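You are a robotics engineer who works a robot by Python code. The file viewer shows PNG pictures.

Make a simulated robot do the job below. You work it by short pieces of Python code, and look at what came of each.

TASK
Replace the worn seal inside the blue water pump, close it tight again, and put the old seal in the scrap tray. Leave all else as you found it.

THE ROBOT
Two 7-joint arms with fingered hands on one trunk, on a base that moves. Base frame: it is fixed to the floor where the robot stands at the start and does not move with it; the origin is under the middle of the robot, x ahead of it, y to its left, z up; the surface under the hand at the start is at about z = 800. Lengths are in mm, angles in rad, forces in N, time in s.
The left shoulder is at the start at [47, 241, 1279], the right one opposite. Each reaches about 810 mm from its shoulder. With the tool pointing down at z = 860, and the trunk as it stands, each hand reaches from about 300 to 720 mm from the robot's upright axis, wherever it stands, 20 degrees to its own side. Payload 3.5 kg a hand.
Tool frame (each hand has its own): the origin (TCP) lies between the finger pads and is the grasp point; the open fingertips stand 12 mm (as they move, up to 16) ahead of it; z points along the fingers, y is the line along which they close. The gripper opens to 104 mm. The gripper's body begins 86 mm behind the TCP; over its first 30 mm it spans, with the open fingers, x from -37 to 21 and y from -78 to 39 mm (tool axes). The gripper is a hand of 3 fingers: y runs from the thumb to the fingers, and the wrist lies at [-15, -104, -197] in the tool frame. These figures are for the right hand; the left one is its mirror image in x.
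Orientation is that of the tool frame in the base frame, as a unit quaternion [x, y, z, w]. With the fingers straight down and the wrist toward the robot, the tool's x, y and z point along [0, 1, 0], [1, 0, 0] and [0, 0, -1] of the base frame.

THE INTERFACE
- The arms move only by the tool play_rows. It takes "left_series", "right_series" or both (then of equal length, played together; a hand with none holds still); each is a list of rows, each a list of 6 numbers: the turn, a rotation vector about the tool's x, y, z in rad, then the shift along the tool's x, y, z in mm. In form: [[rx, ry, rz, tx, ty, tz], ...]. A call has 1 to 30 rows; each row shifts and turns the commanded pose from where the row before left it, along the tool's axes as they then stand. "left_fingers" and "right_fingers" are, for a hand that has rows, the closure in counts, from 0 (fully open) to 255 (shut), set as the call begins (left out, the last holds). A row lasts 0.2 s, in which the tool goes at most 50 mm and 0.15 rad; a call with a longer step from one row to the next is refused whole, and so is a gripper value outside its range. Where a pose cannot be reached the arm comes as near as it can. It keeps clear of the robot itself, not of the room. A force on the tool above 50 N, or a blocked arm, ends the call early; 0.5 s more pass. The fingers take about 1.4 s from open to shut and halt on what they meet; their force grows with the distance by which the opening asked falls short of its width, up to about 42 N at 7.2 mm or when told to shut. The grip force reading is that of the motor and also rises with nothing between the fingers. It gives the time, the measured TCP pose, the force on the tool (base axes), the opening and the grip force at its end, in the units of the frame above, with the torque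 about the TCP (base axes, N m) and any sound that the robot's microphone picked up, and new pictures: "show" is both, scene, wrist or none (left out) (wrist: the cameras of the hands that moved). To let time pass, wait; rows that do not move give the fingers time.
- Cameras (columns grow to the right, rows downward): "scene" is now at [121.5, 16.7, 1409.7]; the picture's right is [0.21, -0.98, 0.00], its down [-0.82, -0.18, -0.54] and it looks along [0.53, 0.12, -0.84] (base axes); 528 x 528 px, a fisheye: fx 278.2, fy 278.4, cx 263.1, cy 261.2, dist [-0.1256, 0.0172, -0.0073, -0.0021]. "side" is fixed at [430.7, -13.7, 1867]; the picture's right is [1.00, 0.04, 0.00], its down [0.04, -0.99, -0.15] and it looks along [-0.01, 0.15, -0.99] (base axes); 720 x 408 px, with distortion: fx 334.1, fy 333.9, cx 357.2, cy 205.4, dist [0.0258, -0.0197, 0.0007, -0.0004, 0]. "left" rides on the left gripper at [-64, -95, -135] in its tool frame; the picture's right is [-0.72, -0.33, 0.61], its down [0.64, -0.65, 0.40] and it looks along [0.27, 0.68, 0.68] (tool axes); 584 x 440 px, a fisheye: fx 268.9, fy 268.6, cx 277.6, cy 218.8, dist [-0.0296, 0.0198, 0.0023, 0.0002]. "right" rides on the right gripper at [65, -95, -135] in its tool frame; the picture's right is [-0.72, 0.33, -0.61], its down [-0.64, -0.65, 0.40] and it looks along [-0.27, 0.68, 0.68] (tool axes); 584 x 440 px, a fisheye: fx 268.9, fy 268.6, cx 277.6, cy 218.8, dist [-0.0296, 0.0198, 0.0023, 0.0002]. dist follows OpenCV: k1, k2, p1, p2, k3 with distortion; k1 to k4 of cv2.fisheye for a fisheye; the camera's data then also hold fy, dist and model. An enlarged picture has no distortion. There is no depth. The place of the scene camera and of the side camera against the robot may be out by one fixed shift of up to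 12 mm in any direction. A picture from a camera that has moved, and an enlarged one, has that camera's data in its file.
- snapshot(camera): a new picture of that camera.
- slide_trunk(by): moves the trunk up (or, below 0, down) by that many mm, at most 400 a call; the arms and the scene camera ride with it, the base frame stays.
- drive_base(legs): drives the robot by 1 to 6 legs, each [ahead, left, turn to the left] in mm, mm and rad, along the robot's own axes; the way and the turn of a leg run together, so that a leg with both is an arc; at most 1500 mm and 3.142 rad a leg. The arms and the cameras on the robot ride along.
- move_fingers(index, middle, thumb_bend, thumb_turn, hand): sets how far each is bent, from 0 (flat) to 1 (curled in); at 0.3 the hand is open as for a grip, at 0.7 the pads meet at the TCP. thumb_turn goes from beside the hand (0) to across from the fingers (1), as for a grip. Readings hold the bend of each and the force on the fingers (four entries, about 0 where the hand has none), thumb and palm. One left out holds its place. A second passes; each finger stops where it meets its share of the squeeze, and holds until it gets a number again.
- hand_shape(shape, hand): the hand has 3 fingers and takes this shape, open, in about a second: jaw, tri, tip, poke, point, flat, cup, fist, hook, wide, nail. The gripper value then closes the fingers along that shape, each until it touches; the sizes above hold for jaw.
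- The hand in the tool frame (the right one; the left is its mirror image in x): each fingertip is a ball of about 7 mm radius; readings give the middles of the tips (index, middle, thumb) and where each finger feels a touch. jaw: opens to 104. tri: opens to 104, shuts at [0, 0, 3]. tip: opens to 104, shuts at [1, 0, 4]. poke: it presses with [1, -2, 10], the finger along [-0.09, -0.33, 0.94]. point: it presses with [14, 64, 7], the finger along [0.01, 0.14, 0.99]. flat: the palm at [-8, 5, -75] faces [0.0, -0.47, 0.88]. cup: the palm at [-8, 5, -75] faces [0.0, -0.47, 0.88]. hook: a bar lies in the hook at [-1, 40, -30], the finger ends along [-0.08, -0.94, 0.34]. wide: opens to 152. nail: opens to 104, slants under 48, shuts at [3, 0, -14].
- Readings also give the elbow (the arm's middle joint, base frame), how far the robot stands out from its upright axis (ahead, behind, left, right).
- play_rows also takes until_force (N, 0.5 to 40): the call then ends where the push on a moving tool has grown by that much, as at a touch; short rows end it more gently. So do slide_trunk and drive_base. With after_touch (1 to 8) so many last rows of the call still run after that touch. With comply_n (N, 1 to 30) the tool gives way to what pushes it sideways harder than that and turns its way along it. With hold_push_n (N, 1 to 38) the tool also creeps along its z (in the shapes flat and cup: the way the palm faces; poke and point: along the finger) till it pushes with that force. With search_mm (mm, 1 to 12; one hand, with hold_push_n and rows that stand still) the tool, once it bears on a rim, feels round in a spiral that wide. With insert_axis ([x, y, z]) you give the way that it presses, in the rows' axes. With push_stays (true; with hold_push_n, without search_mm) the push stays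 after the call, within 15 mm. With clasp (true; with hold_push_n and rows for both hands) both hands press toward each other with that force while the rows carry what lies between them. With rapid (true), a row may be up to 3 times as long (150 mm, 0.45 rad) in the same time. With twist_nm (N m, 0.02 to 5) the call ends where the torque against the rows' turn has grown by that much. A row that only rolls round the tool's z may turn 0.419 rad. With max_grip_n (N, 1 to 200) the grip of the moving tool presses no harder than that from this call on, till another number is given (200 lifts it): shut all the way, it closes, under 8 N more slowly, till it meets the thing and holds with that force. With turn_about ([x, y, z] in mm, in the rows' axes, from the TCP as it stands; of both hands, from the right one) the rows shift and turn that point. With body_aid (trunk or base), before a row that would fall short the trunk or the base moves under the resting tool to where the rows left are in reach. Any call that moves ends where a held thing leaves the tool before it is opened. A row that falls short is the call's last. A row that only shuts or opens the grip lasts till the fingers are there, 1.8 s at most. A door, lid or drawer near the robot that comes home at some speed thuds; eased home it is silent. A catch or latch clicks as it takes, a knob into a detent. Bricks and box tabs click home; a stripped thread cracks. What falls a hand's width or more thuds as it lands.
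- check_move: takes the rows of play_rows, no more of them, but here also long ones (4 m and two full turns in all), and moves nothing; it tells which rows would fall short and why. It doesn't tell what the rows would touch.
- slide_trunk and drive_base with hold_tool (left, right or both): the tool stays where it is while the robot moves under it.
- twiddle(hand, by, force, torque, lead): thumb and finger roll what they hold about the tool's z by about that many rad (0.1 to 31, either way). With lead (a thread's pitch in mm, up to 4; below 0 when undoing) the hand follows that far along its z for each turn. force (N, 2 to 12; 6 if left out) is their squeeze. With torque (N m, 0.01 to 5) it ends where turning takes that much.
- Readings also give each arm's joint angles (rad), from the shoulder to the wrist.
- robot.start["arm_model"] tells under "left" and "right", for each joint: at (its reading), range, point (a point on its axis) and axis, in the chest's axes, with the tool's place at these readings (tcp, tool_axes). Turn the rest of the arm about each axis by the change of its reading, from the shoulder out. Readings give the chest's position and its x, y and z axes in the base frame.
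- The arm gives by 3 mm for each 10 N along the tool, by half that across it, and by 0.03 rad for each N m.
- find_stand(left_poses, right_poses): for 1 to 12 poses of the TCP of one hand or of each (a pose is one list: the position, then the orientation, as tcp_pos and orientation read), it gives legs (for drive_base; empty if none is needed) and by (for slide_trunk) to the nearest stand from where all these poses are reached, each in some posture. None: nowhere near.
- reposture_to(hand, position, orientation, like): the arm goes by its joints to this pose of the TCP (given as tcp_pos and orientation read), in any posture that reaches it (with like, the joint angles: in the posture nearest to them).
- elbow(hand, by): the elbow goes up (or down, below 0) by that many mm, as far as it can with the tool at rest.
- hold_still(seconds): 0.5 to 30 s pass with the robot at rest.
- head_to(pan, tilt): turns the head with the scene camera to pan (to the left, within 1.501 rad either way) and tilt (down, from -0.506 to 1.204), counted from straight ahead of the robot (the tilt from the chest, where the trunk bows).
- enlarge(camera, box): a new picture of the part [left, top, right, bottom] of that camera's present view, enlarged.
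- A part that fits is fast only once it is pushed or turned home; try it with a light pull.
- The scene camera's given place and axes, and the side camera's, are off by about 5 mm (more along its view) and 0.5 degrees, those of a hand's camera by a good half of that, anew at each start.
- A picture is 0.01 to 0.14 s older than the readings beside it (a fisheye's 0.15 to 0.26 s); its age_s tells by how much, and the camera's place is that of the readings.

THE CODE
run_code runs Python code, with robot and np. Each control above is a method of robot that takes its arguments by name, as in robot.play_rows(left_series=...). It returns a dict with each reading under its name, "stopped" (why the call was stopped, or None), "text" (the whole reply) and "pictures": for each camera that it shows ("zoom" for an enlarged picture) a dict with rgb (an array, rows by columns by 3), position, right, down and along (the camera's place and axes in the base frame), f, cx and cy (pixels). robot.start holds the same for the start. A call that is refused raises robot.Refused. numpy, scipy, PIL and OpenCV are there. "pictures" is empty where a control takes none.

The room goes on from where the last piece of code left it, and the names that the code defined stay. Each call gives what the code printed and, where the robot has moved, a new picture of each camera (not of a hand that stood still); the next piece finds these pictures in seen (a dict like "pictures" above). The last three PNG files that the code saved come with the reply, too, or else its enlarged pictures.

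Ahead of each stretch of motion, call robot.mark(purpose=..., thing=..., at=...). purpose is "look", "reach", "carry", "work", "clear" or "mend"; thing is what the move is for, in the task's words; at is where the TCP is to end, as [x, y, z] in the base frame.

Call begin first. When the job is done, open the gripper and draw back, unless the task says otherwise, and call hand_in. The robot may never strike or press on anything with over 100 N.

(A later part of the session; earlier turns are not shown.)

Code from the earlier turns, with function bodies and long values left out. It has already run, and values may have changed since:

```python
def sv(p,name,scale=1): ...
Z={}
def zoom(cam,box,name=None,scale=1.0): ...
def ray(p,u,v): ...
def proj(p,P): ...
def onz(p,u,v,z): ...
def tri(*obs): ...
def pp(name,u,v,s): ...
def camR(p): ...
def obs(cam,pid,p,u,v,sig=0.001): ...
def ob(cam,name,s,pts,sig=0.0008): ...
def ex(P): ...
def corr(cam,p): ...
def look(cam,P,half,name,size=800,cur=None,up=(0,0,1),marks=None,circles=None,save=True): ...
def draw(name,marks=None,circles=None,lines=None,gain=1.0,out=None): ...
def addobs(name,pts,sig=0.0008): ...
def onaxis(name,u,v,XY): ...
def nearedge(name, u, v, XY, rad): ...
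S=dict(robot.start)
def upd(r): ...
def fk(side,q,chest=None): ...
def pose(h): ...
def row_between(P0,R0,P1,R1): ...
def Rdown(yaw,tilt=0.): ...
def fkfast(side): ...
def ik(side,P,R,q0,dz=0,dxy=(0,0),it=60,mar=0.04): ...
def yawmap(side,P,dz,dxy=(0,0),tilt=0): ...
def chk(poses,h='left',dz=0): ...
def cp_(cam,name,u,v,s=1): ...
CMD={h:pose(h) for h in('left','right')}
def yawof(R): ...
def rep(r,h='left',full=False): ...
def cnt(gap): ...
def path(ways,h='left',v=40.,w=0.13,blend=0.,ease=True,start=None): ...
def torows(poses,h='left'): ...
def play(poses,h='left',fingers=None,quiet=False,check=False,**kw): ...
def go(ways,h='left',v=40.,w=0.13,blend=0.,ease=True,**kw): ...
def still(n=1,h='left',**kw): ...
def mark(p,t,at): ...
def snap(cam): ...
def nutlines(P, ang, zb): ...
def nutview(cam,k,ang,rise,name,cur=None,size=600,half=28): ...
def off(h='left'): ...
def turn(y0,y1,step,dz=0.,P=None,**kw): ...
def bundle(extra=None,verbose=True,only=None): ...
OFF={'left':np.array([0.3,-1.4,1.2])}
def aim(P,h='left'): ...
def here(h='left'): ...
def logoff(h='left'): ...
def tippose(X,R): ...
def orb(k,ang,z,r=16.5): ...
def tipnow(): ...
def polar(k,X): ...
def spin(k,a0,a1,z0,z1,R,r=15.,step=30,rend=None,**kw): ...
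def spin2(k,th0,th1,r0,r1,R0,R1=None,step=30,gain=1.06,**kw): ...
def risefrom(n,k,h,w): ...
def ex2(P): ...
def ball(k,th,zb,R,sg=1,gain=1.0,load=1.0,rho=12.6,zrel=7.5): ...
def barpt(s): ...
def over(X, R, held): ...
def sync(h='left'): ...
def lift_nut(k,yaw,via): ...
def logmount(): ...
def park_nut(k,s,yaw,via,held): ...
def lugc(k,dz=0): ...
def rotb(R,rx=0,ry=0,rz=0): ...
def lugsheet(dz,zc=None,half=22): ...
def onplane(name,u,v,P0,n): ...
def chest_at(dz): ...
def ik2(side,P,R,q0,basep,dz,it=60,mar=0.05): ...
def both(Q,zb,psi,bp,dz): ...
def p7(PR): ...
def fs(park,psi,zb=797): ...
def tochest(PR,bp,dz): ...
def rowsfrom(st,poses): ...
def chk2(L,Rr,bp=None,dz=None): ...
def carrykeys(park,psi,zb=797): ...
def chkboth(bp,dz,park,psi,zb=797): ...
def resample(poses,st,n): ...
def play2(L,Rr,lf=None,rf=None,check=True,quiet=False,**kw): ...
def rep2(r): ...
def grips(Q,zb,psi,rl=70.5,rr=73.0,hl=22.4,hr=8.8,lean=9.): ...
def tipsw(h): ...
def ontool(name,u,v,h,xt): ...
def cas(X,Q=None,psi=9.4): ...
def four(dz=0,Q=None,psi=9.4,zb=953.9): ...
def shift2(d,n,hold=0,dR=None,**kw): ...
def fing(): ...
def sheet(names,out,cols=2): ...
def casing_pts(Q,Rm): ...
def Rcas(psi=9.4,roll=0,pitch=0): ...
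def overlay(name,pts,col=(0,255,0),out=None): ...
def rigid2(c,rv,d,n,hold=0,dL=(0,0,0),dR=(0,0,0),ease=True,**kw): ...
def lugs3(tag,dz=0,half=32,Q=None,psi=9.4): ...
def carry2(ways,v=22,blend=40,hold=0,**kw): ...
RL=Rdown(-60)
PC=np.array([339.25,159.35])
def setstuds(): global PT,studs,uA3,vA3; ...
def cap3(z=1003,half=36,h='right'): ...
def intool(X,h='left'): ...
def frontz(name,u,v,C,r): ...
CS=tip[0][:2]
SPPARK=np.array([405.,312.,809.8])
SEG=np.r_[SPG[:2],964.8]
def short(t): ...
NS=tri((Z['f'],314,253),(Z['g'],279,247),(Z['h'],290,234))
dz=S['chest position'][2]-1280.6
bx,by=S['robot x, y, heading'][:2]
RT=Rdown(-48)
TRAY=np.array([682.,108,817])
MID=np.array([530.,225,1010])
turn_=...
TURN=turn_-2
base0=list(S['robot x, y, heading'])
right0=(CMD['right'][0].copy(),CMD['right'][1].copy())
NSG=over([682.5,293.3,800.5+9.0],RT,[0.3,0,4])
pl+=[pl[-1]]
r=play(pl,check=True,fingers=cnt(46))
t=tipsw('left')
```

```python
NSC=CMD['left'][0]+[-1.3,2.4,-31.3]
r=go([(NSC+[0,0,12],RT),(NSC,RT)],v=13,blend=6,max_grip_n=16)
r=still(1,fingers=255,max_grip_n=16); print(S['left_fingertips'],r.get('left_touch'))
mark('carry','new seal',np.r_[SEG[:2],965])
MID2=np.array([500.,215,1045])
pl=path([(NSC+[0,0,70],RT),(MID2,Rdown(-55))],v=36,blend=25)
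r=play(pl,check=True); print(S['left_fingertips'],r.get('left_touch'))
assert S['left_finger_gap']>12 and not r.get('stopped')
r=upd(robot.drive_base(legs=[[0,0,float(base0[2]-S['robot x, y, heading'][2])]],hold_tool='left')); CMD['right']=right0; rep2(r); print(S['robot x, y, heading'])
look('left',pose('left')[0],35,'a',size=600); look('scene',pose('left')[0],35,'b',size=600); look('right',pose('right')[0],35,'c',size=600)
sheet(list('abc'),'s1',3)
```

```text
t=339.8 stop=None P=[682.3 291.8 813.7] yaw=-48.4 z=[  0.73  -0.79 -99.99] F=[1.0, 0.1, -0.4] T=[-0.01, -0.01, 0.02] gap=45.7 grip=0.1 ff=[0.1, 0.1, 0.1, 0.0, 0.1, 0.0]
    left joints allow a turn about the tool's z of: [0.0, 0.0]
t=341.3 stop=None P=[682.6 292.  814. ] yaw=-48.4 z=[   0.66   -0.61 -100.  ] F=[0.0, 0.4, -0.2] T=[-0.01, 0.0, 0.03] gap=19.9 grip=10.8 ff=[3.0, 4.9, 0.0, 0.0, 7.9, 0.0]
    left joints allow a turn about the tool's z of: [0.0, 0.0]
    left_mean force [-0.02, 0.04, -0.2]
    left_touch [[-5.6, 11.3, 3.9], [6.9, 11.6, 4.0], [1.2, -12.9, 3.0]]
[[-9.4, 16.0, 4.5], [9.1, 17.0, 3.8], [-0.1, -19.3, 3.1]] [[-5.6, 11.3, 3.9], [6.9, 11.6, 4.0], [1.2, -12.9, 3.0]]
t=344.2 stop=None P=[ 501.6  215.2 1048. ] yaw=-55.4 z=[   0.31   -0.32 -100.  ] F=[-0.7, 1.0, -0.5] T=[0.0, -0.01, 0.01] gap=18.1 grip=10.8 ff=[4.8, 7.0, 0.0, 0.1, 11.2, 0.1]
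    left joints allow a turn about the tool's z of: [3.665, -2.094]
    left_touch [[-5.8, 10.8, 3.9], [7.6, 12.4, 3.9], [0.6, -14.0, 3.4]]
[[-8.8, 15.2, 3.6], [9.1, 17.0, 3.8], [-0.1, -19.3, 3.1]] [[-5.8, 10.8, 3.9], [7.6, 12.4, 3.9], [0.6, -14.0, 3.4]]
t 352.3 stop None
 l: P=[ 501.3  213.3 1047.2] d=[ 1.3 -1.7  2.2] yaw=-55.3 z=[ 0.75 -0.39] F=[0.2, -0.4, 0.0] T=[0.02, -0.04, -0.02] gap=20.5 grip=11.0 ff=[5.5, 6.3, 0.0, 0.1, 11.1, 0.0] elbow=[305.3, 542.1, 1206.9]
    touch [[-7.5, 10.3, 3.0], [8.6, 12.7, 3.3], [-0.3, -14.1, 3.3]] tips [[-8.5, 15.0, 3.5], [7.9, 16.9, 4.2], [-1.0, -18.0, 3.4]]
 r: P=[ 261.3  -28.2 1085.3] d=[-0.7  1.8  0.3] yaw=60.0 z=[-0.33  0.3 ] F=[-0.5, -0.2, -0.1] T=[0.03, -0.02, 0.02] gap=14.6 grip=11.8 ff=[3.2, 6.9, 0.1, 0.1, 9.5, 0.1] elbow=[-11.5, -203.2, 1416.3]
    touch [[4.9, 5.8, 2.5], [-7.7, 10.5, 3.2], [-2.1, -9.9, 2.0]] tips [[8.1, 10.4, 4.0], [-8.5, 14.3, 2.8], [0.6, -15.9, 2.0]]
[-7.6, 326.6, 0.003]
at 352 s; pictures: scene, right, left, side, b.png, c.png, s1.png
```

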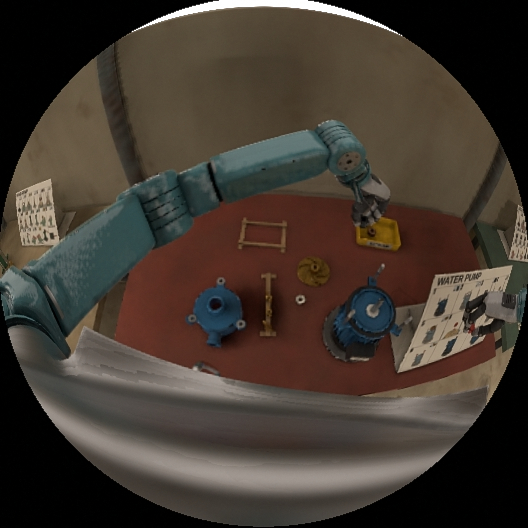

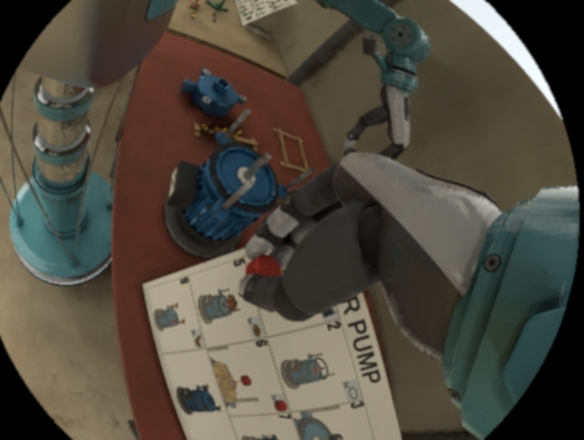

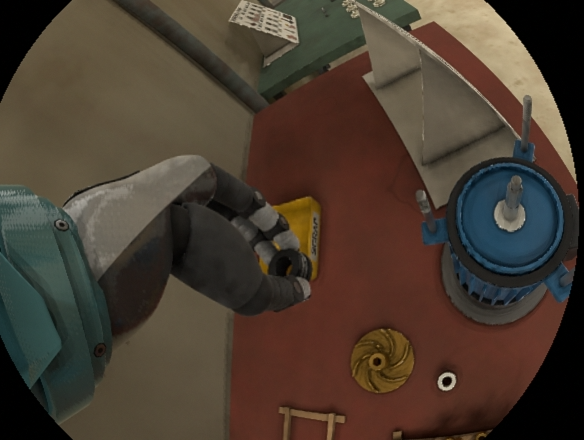

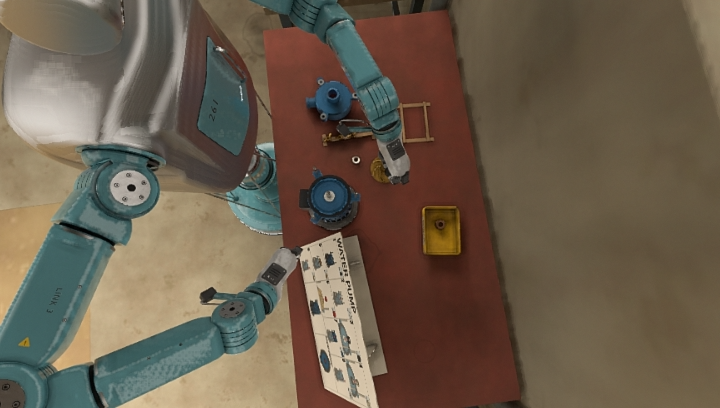

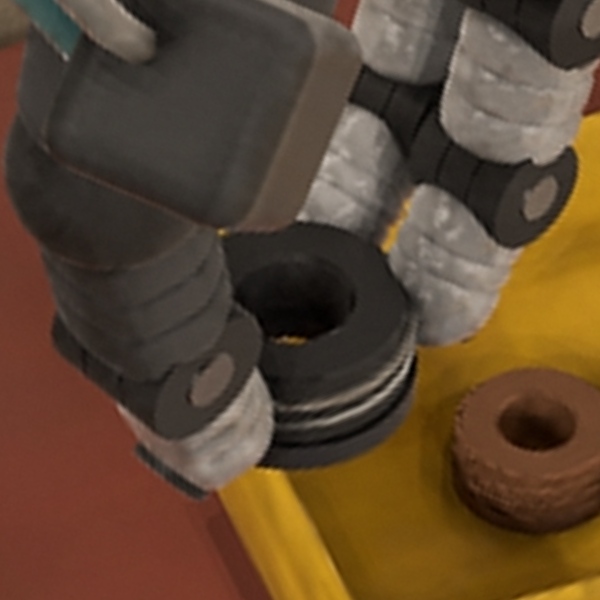

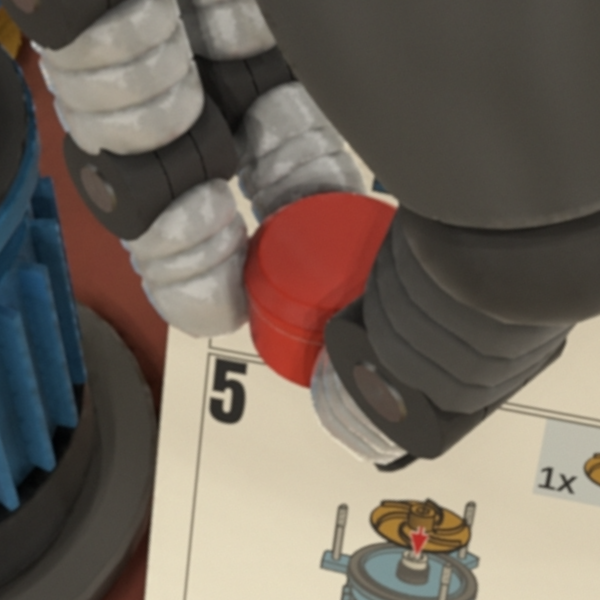

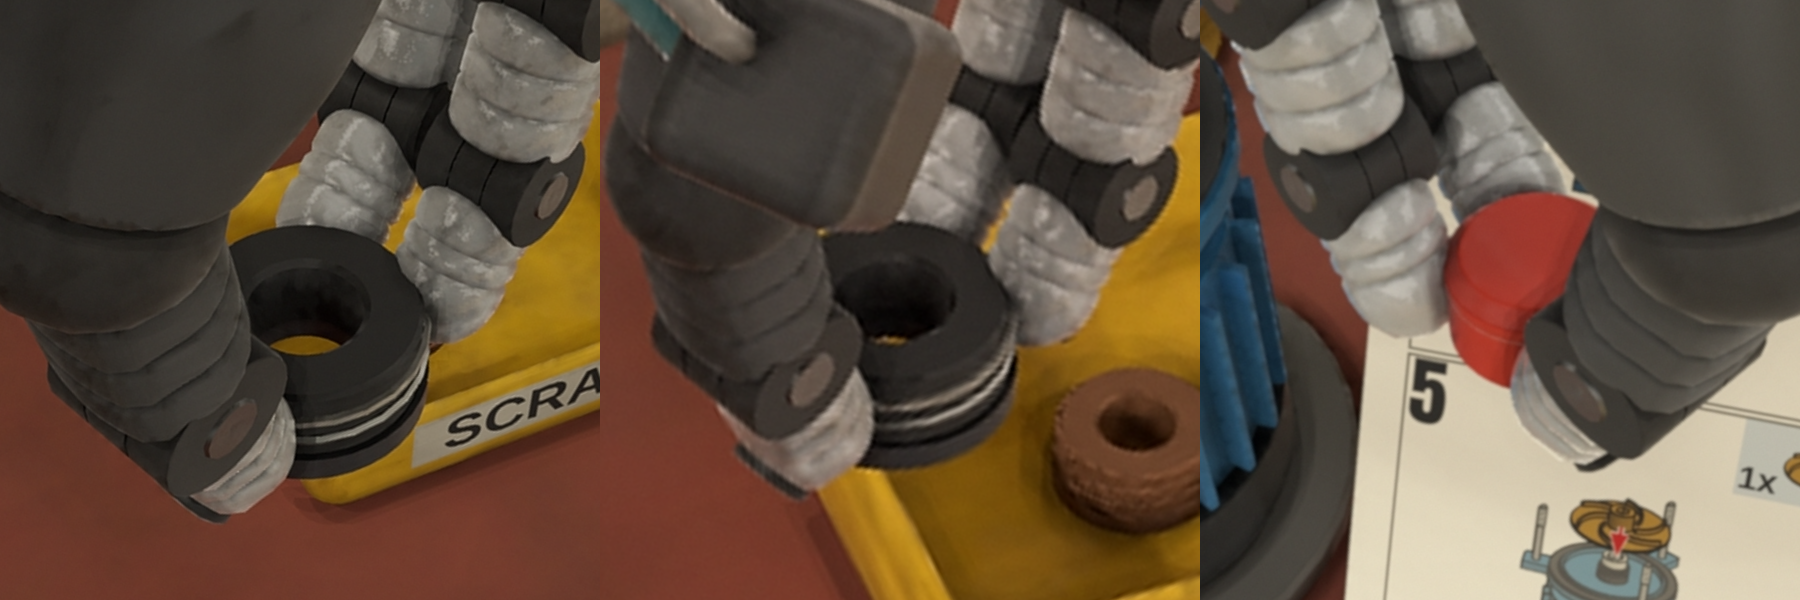

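```python
mark('carry','new seal',SEG)
pl=path([(np.r_[SEG[:2]+[25,9],1046],RL),(np.r_[SEG[:2],1024],RL)],v=30,blend=12); pl+=[pl[-1]]
r=play(pl,check=True)
def axisview(z=1012,half=30,C=None,r=None):
    C=CS if C is None else C
    for cam,n in(('right','a'),('left','b'),('scene','c')):
        look(cam,[C[0],C[1],z],half,n,size=600,save=False); draw(n,lines=[([C[0],C[1],z-25],[C[0],C[1],z+25])])
    sheet(list('abc'),'s1',3)
axisview()
```

```text
t=354.3 stop=None P=[ 337.7  157.6 1025.3] yaw=-60.2 z=[  1.26  -0.08 -99.99] F=[0.2, -0.6, 1.2] T=[0.0, 0.01, 0.0] gap=18.9 grip=11.3 ff=[5.5, 6.1, 0.0, 0.0, 10.9, 0.0]
    left joints allow a turn about the tool's z of: [1.571, -1.047]
    left_touch [[-6.1, 11.1, 3.2], [7.8, 11.4, 3.9], [0.2, -14.3, 2.8]]
at 354 s; pictures: scene, left, side, b.png, c.png, s1.png
```

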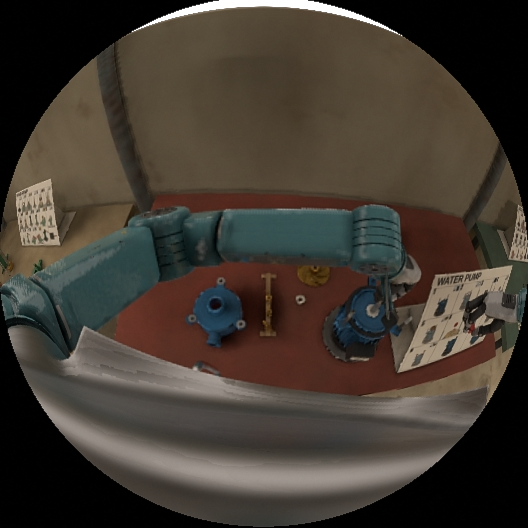

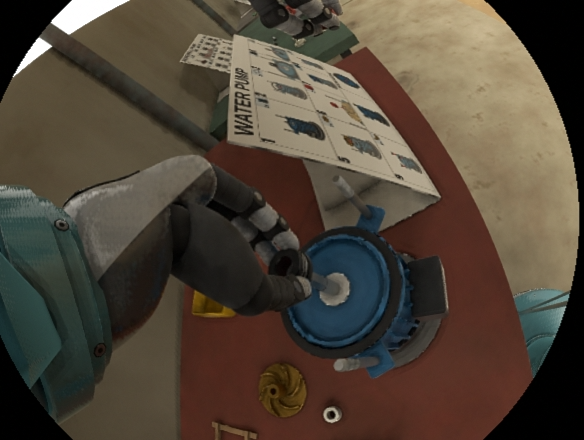

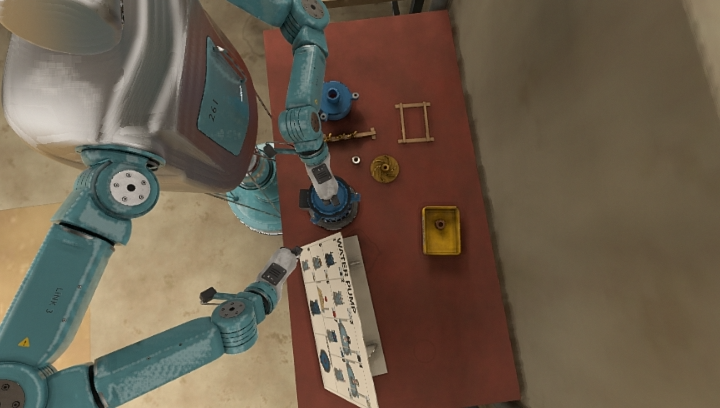

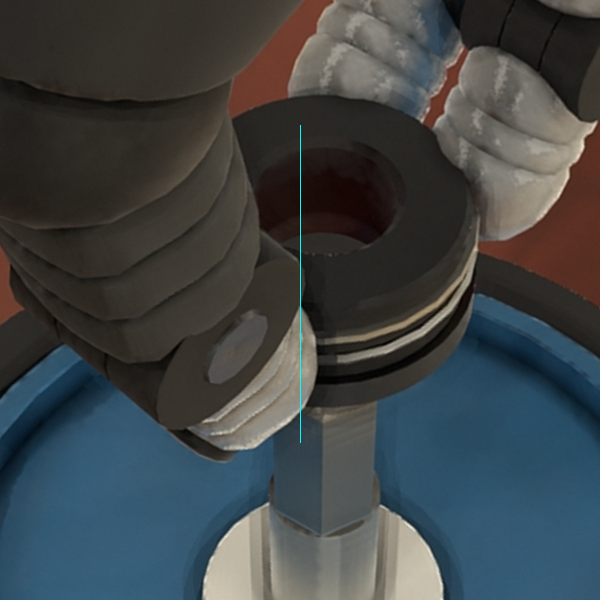

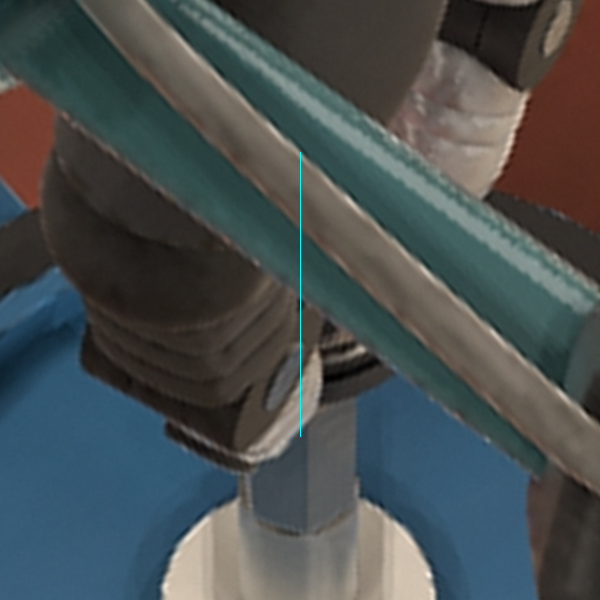

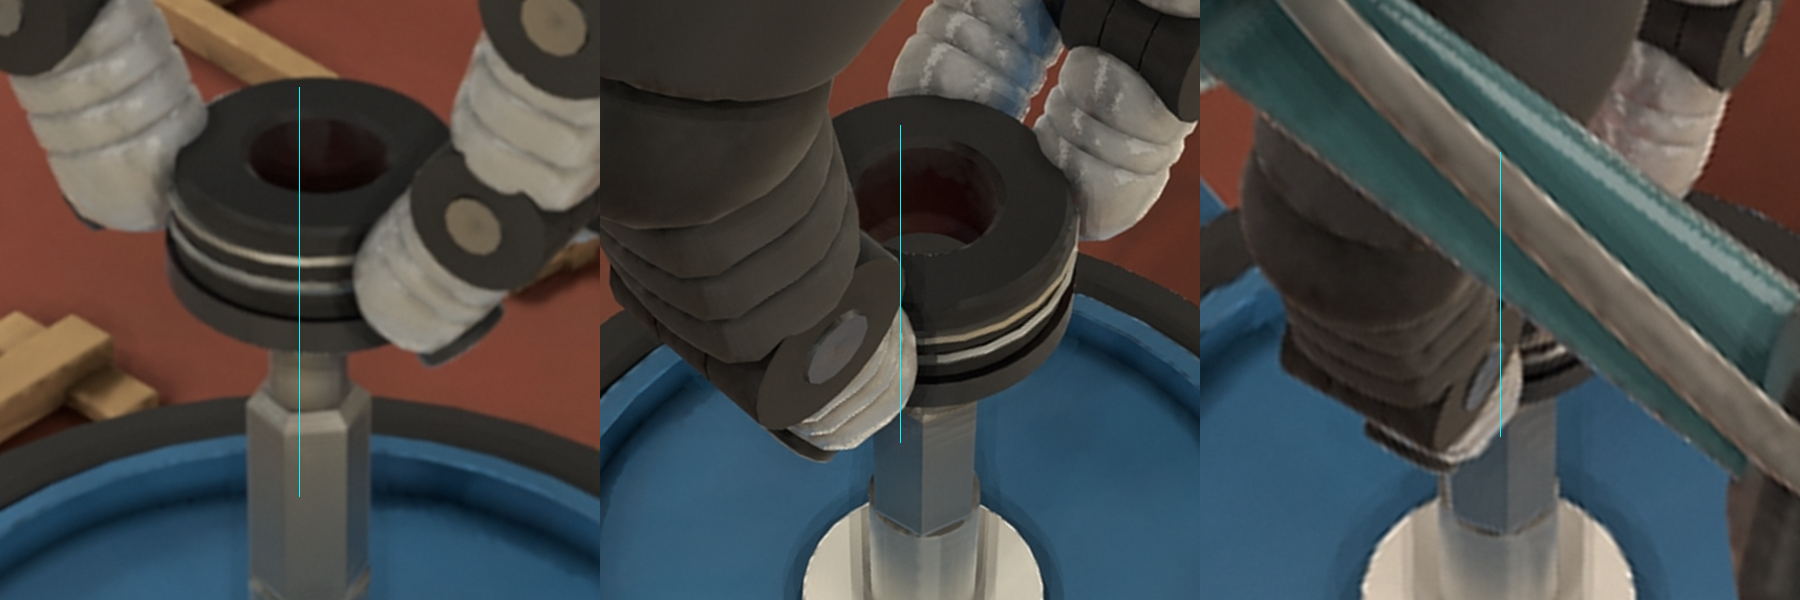

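```python
XY=SEG[:2]+[-0.4,0.25]
mark('work','new seal (slide down the shaft)',np.r_[XY,964])
zs=[1020,1015,1010,1005,1000,995,990,985,980,976,972,969,967,965,963.5,962,960.5]
r=play([(np.r_[XY,z],RL) for z in zs],until_force=5,max_grip_n=20); print(S['left_fingertips'],r.get('left_touch'))
axisview(968,36)
```

```text
t=358.3 stop=stopped in row 17 (left hand): the force on the tool changed by as much as was asked; the commanded pose now lies on the row's line, as far along as the tool got P=[338.2 157.8 966.2] yaw=-60.3 z=[  1.12  -0.32 -99.99] F=[-0.4, -0.3, 1.6] T=[0.01, -0.03, -0.03] gap=18.2 grip=20.2 ff=[8.4, 10.1, 0.0, 0.0, 18.0, 0.0]
    left joints allow a turn about the tool's z of: [1.396, -0.873] | stopped in row 17 (left hand): the force on the tool changed by as much as was asked; the commanded pose now lies on the row's line, as far along as the tool got
    left_touch [[-6.5, 9.7, 3.8], [6.9, 11.9, 4.2], [0.6, -14.1, 3.0]]
[[-8.9, 14.1, 4.6], [8.7, 16.2, 4.3], [-1.6, -18.4, 3.1]] [[-6.5, 9.7, 3.8], [6.9, 11.9, 4.2], [0.6, -14.1, 3.0]]
at 358 s; pictures: scene, left, side, b.png, c.png, s1.png
```

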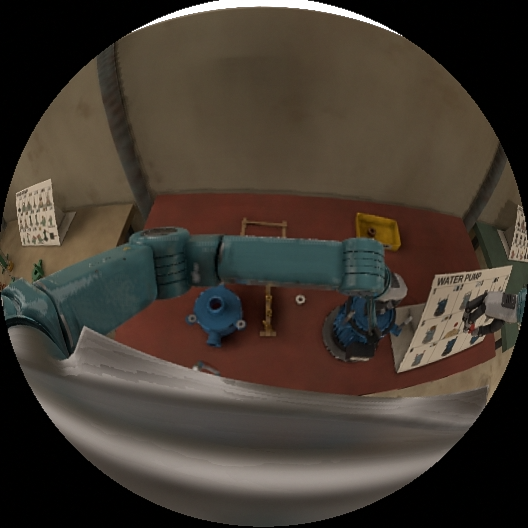

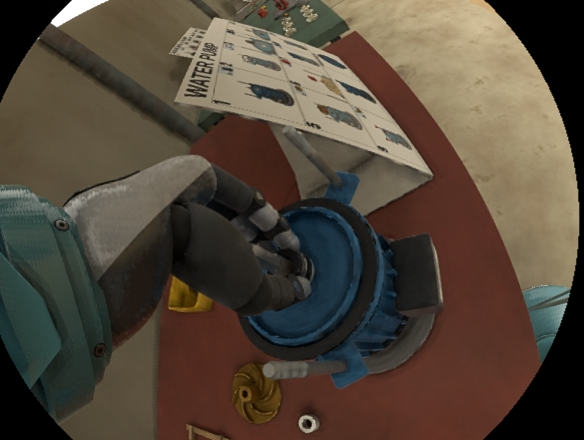

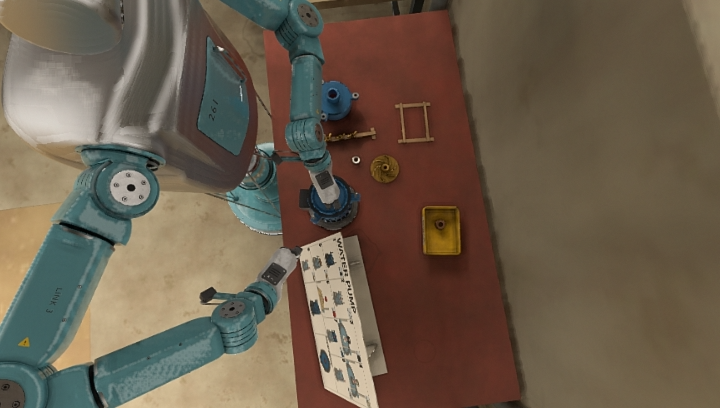

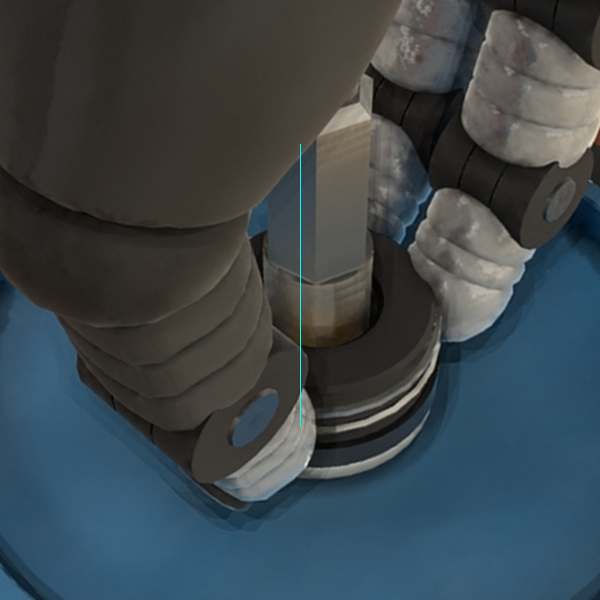

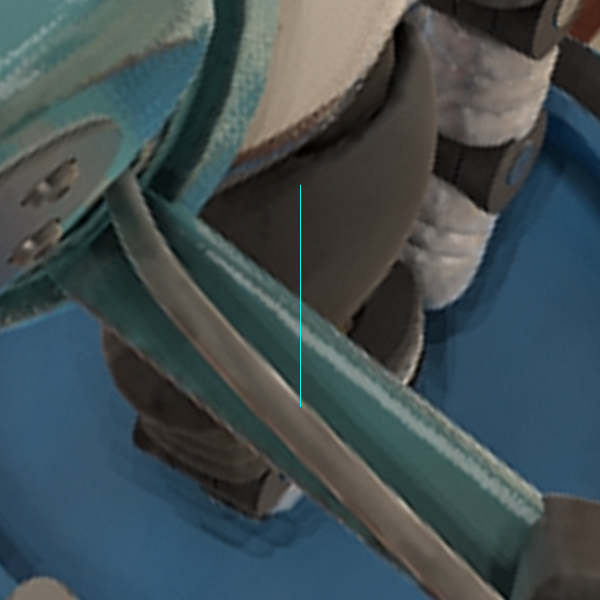

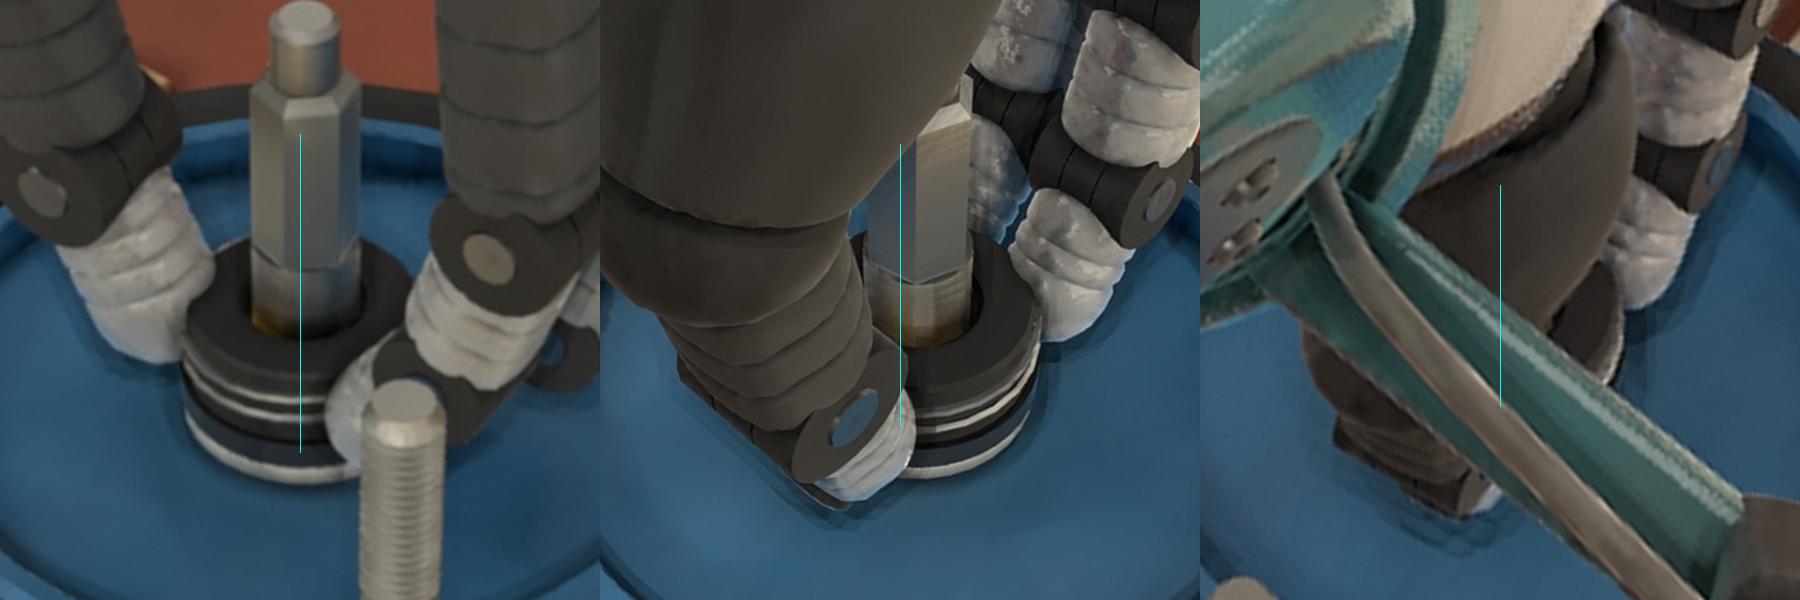

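```python
CMD['left']=(np.r_[XY,964.3],RL); OFF['left']=np.array([1.4,-1.6,1.9])
mark('clear','new seal',np.r_[XY,1046])
r=still(1,fingers=cnt(46),quiet=True)
mark('reach','spacer',SPPARK)
SP2=SPPARK+[0,0.3,0.6]
ways=[(np.r_[XY,1046],RL),(np.r_[XY*0.25+SP2[:2]*0.75,1046],RL),(SP2+[0,0,150],RL),(SP2+[0,0,14],RL)]
pl=path(ways,v=40,blend=18)+[(SP2+[0,0,z],RL) for z in(7,2.5,0.5,0,0)]
r=play(pl,check=True,max_grip_n=12)
t=tipsw('left')
look('left',[SPPARK[0],SPPARK[1],808],40,'a',size=600); look('scene',[SPPARK[0],SPPARK[1],808],40,'b',size=600)
look('scene',[PC[0],PC[1],975],40,'c',size=600); look('right',[PC[0],PC[1],975],40,'d',size=600)
sheet(list('abcd')+['old_c','old_d'],'s1',2)
```

```text
t=363.6 stop=None P=[408.6 309.5 811.9] yaw=-60.3 z=[  1.07  -0.13 -99.99] F=[0.0, 0.5, 1.2] T=[0.07, 0.01, 0.0] gap=45.1 grip=0.1 ff=[0.1, 0.0, 0.0, 0.0, 1.8, 0.1]
    left joints allow a turn about the tool's z of: [1.047, -1.222]
    left_touch [None, None, [-3.3, -36.0, 11.9]]
at 364 s; pictures: scene, left, side, c.png, d.png, s1.png
```

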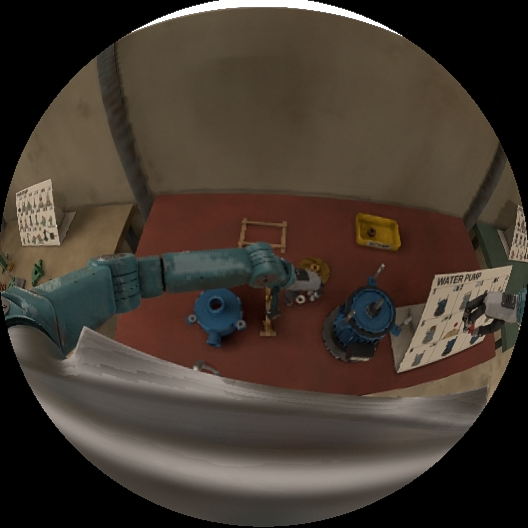

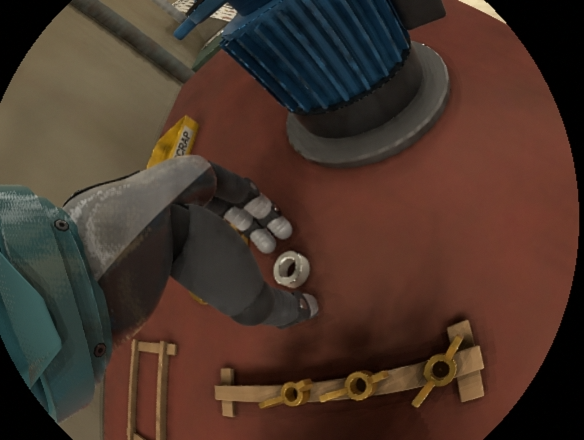

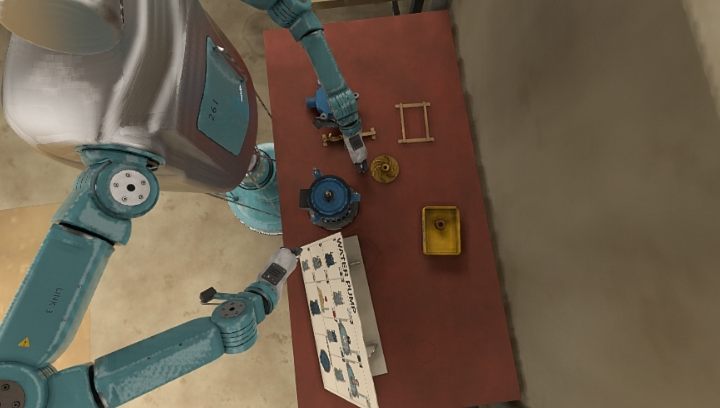

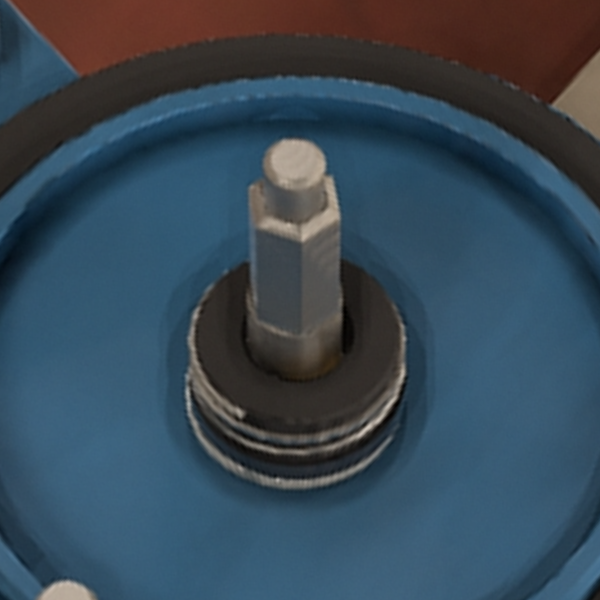

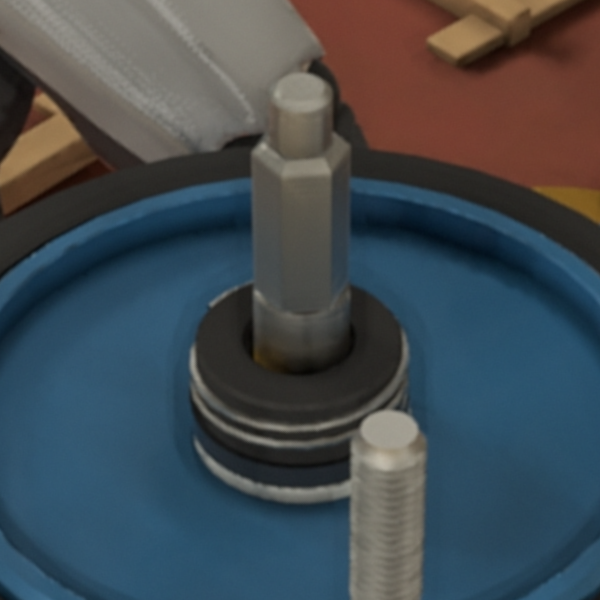

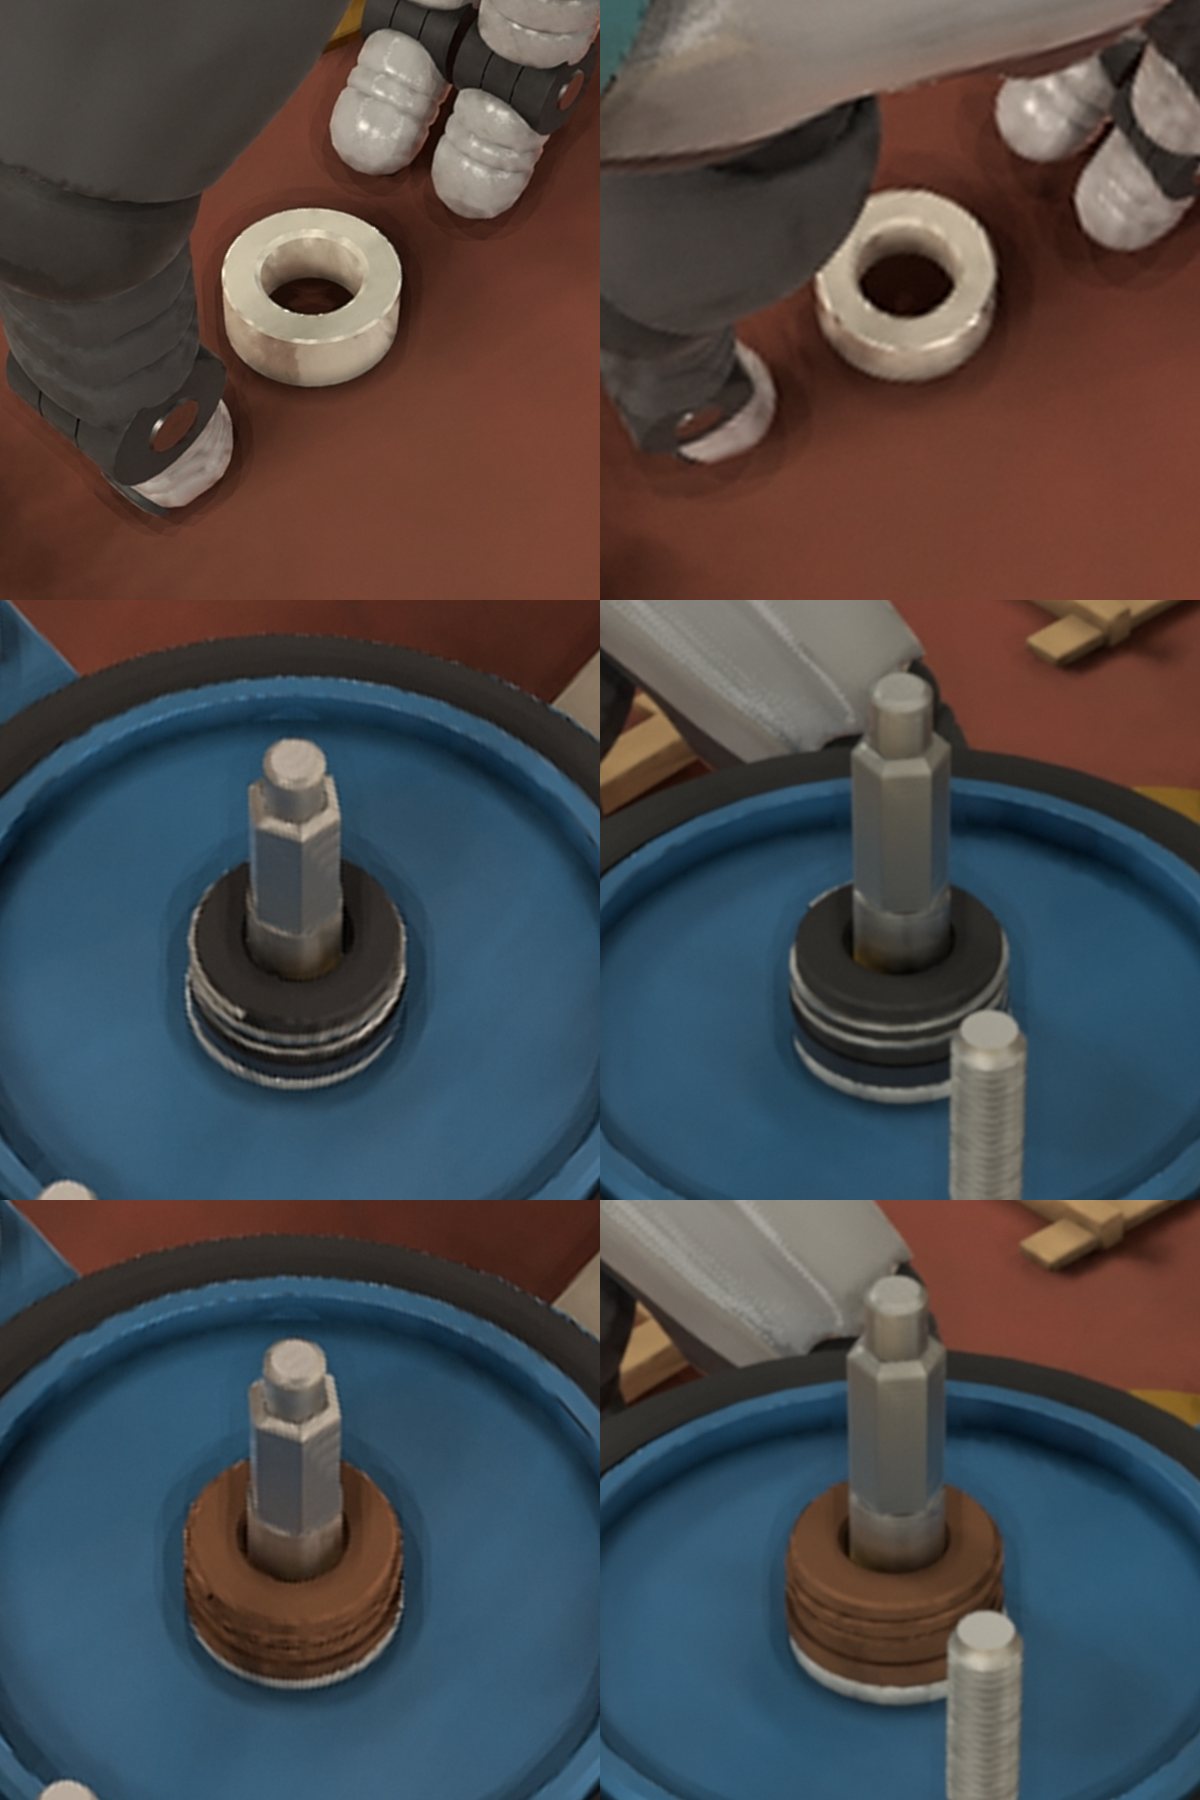

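```python
r=play([(SP2+[0,0,0.3],RL)],fingers=255,max_grip_n=12); r=still(1,quiet=True); print(S['left_fingertips'],r.get('left_touch'))
mark('carry','spacer',np.r_[XY,977])
ways=[(SP2+[0,0,150],RL),(np.r_[XY*0.25+SP2[:2]*0.75,1048],RL),(np.r_[XY+[4,9],1048],RL),(np.r_[XY,1021.5],RL)]
pl=path(ways,v=38,blend=14); pl+=[pl[-1]]
r=play(pl,check=True); print(S['left_fingertips'])
axisview()
```

```text
t=365.4 stop=None P=[408.5 309.6 811.7] yaw=-60.3 z=[  1.07  -0.13 -99.99] F=[-0.9, 0.0, 0.6] T=[-0.01, 0.01, 0.04] gap=17.0 grip=8.6 ff=[4.1, 4.2, 0.0, 0.1, 8.6, 0.0]
    left joints allow a turn about the tool's z of: [1.047, -1.222]
    left_touch [[-6.1, 11.2, 3.5], [6.2, 7.6, 3.4], [-0.6, -13.1, 3.3]]
[[-8.5, 13.9, 3.8], [9.5, 12.0, 4.6], [-0.2, -17.0, 2.6]] [[-6.1, 10.7, 4.0], [6.0, 8.3, 3.3], [-1.0, -13.4, 3.5]]
t=368.9 stop=None P=[ 337.5  158.5 1023.7] yaw=-60.3 z=[  1.07  -0.13 -99.99] F=[-0.4, 0.3, -0.6] T=[-0.03, -0.03, -0.01] gap=15.2 grip=12.2 ff=[5.9, 6.7, 0.1, 0.0, 10.7, 0.0]
    left joints allow a turn about the tool's z of: [1.571, -1.047]
    left_touch [[-6.1, 9.8, 3.2], [6.1, 8.3, 3.6], [-0.6, -12.5, 2.7]]
[[-7.7, 14.2, 4.4], [7.6, 12.0, 4.7], [-0.2, -17.0, 2.6]]
at 369 s; pictures: scene, left, side, b.png, c.png, s1.png
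```

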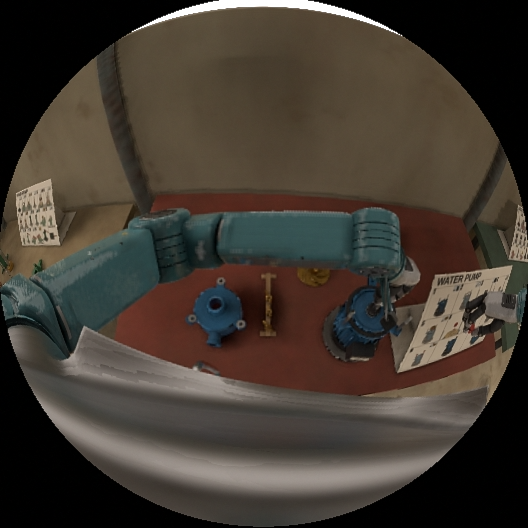

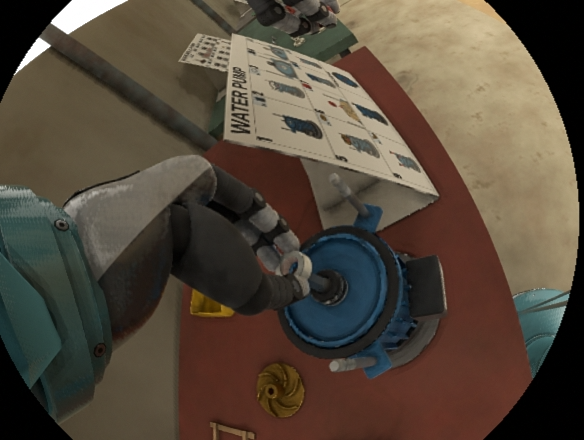

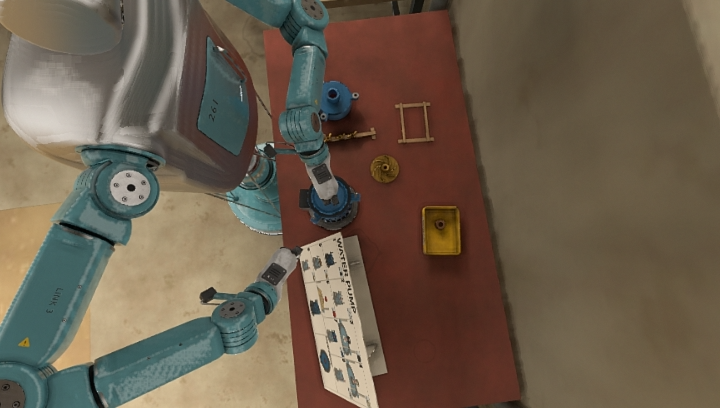

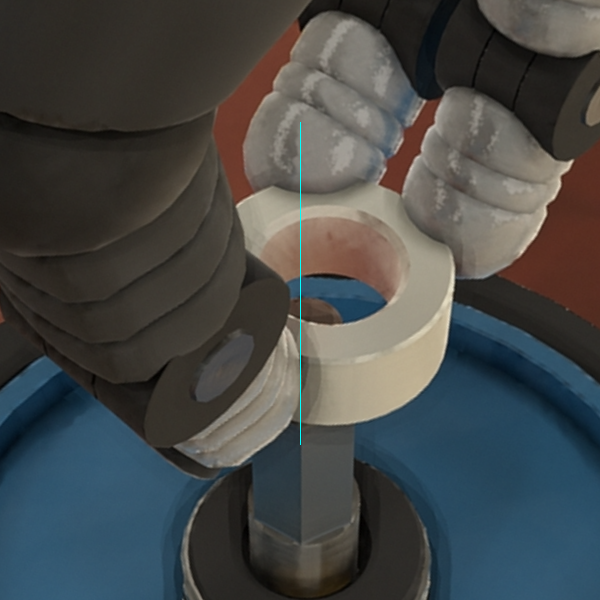

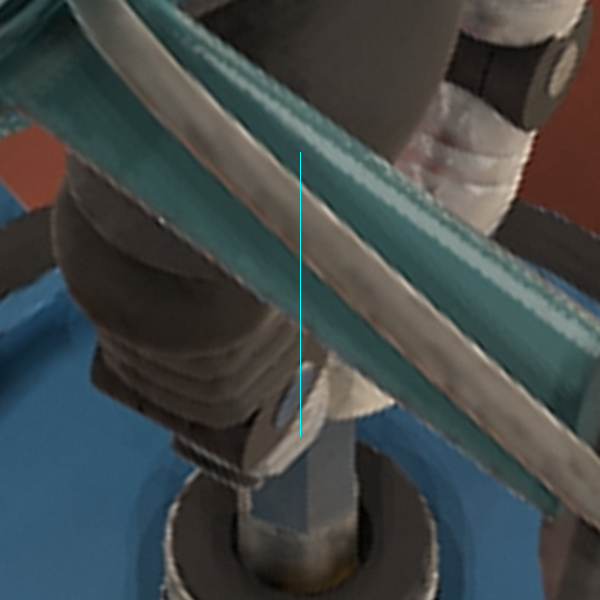

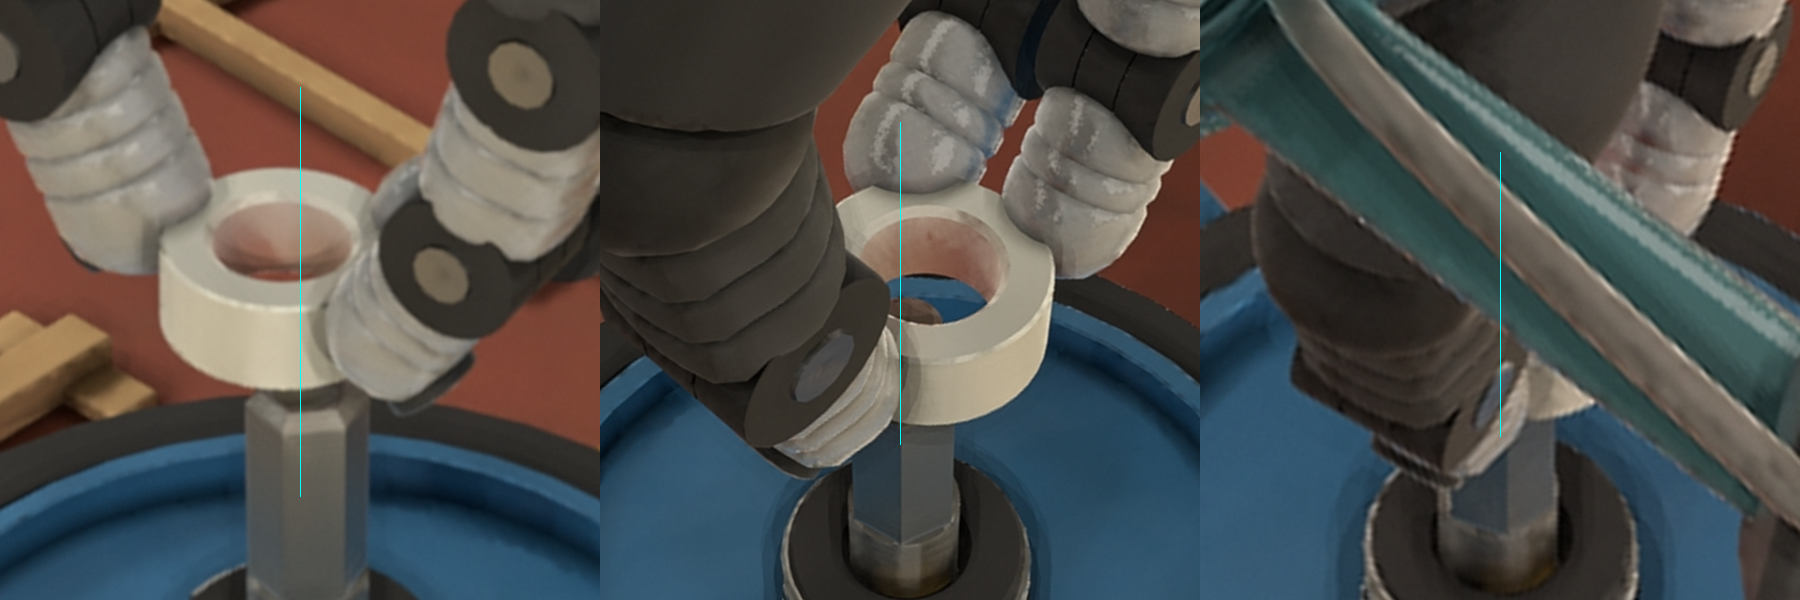

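```python
def solve2(pairs):
    """pairs: (name, pixel offset of the held part from the target); gives the part's offset in x,y"""
    A=[];b=[]
    for n,du in pairs:
        q=Z[n]; A.append(q['right'][:2]); b.append(du*np.linalg.norm(q['position']-np.array([CS[0],CS[1],1012]))/q['f'])
    return np.linalg.lstsq(np.array(A),np.array(b),rcond=None)[0]
d=solve2([('a',282-307),('b',333-304)]); print(d)
XY2=XY-d
mark('work','spacer (slide down the shaft)',np.r_[XY2,977])
r=play([(np.r_[XY-d*0.7,1021],RL),(np.r_[XY2,1019.5],RL),(np.r_[XY2,1016],RL)],quiet=True)
zs=[1012,1008,1004,1000,995,990,985,981,979,977.5,976,974.5]
r=play([(np.r_[XY2,z],RL) for z in zs],until_force=3); print(S['left_fingertips'],r.get('left_touch'))
axisview(975,36)
```

```text
[-4.   -1.25]
t=373.0 stop=stopped in row 12 (left hand): the force on the tool changed by as much as was asked; the commanded pose now lies on the row's line, as far along as the tool got P=[341.9 158.9 979.3] yaw=-60.3 z=[  1.12  -0.32 -99.99] F=[-0.2, 0.0, 0.9] T=[0.0, -0.02, 0.0] gap=14.6 grip=11.5 ff=[6.3, 7.1, 0.1, 0.1, 11.0, 0.0]
    left joints allow a turn about the tool's z of: [1.571, -0.873] | stopped in row 12 (left hand): the force on the tool changed by as much as was asked; the commanded pose now lies on the row's line, as far along as the tool got
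    left_touch [[-6.1, 9.9, 3.7], [6.0, 8.4, 4.3], [-0.5, -12.2, 2.6]]
[[-7.7, 14.2, 4.4], [7.6, 12.0, 4.7], [1.6, -17.8, 2.9]] [[-6.1, 9.9, 3.7], [6.0, 8.4, 4.3], [-0.5, -12.2, 2.6]]
at 373 s; pictures: scene, left, side, b.png, c.png, s1.png
```

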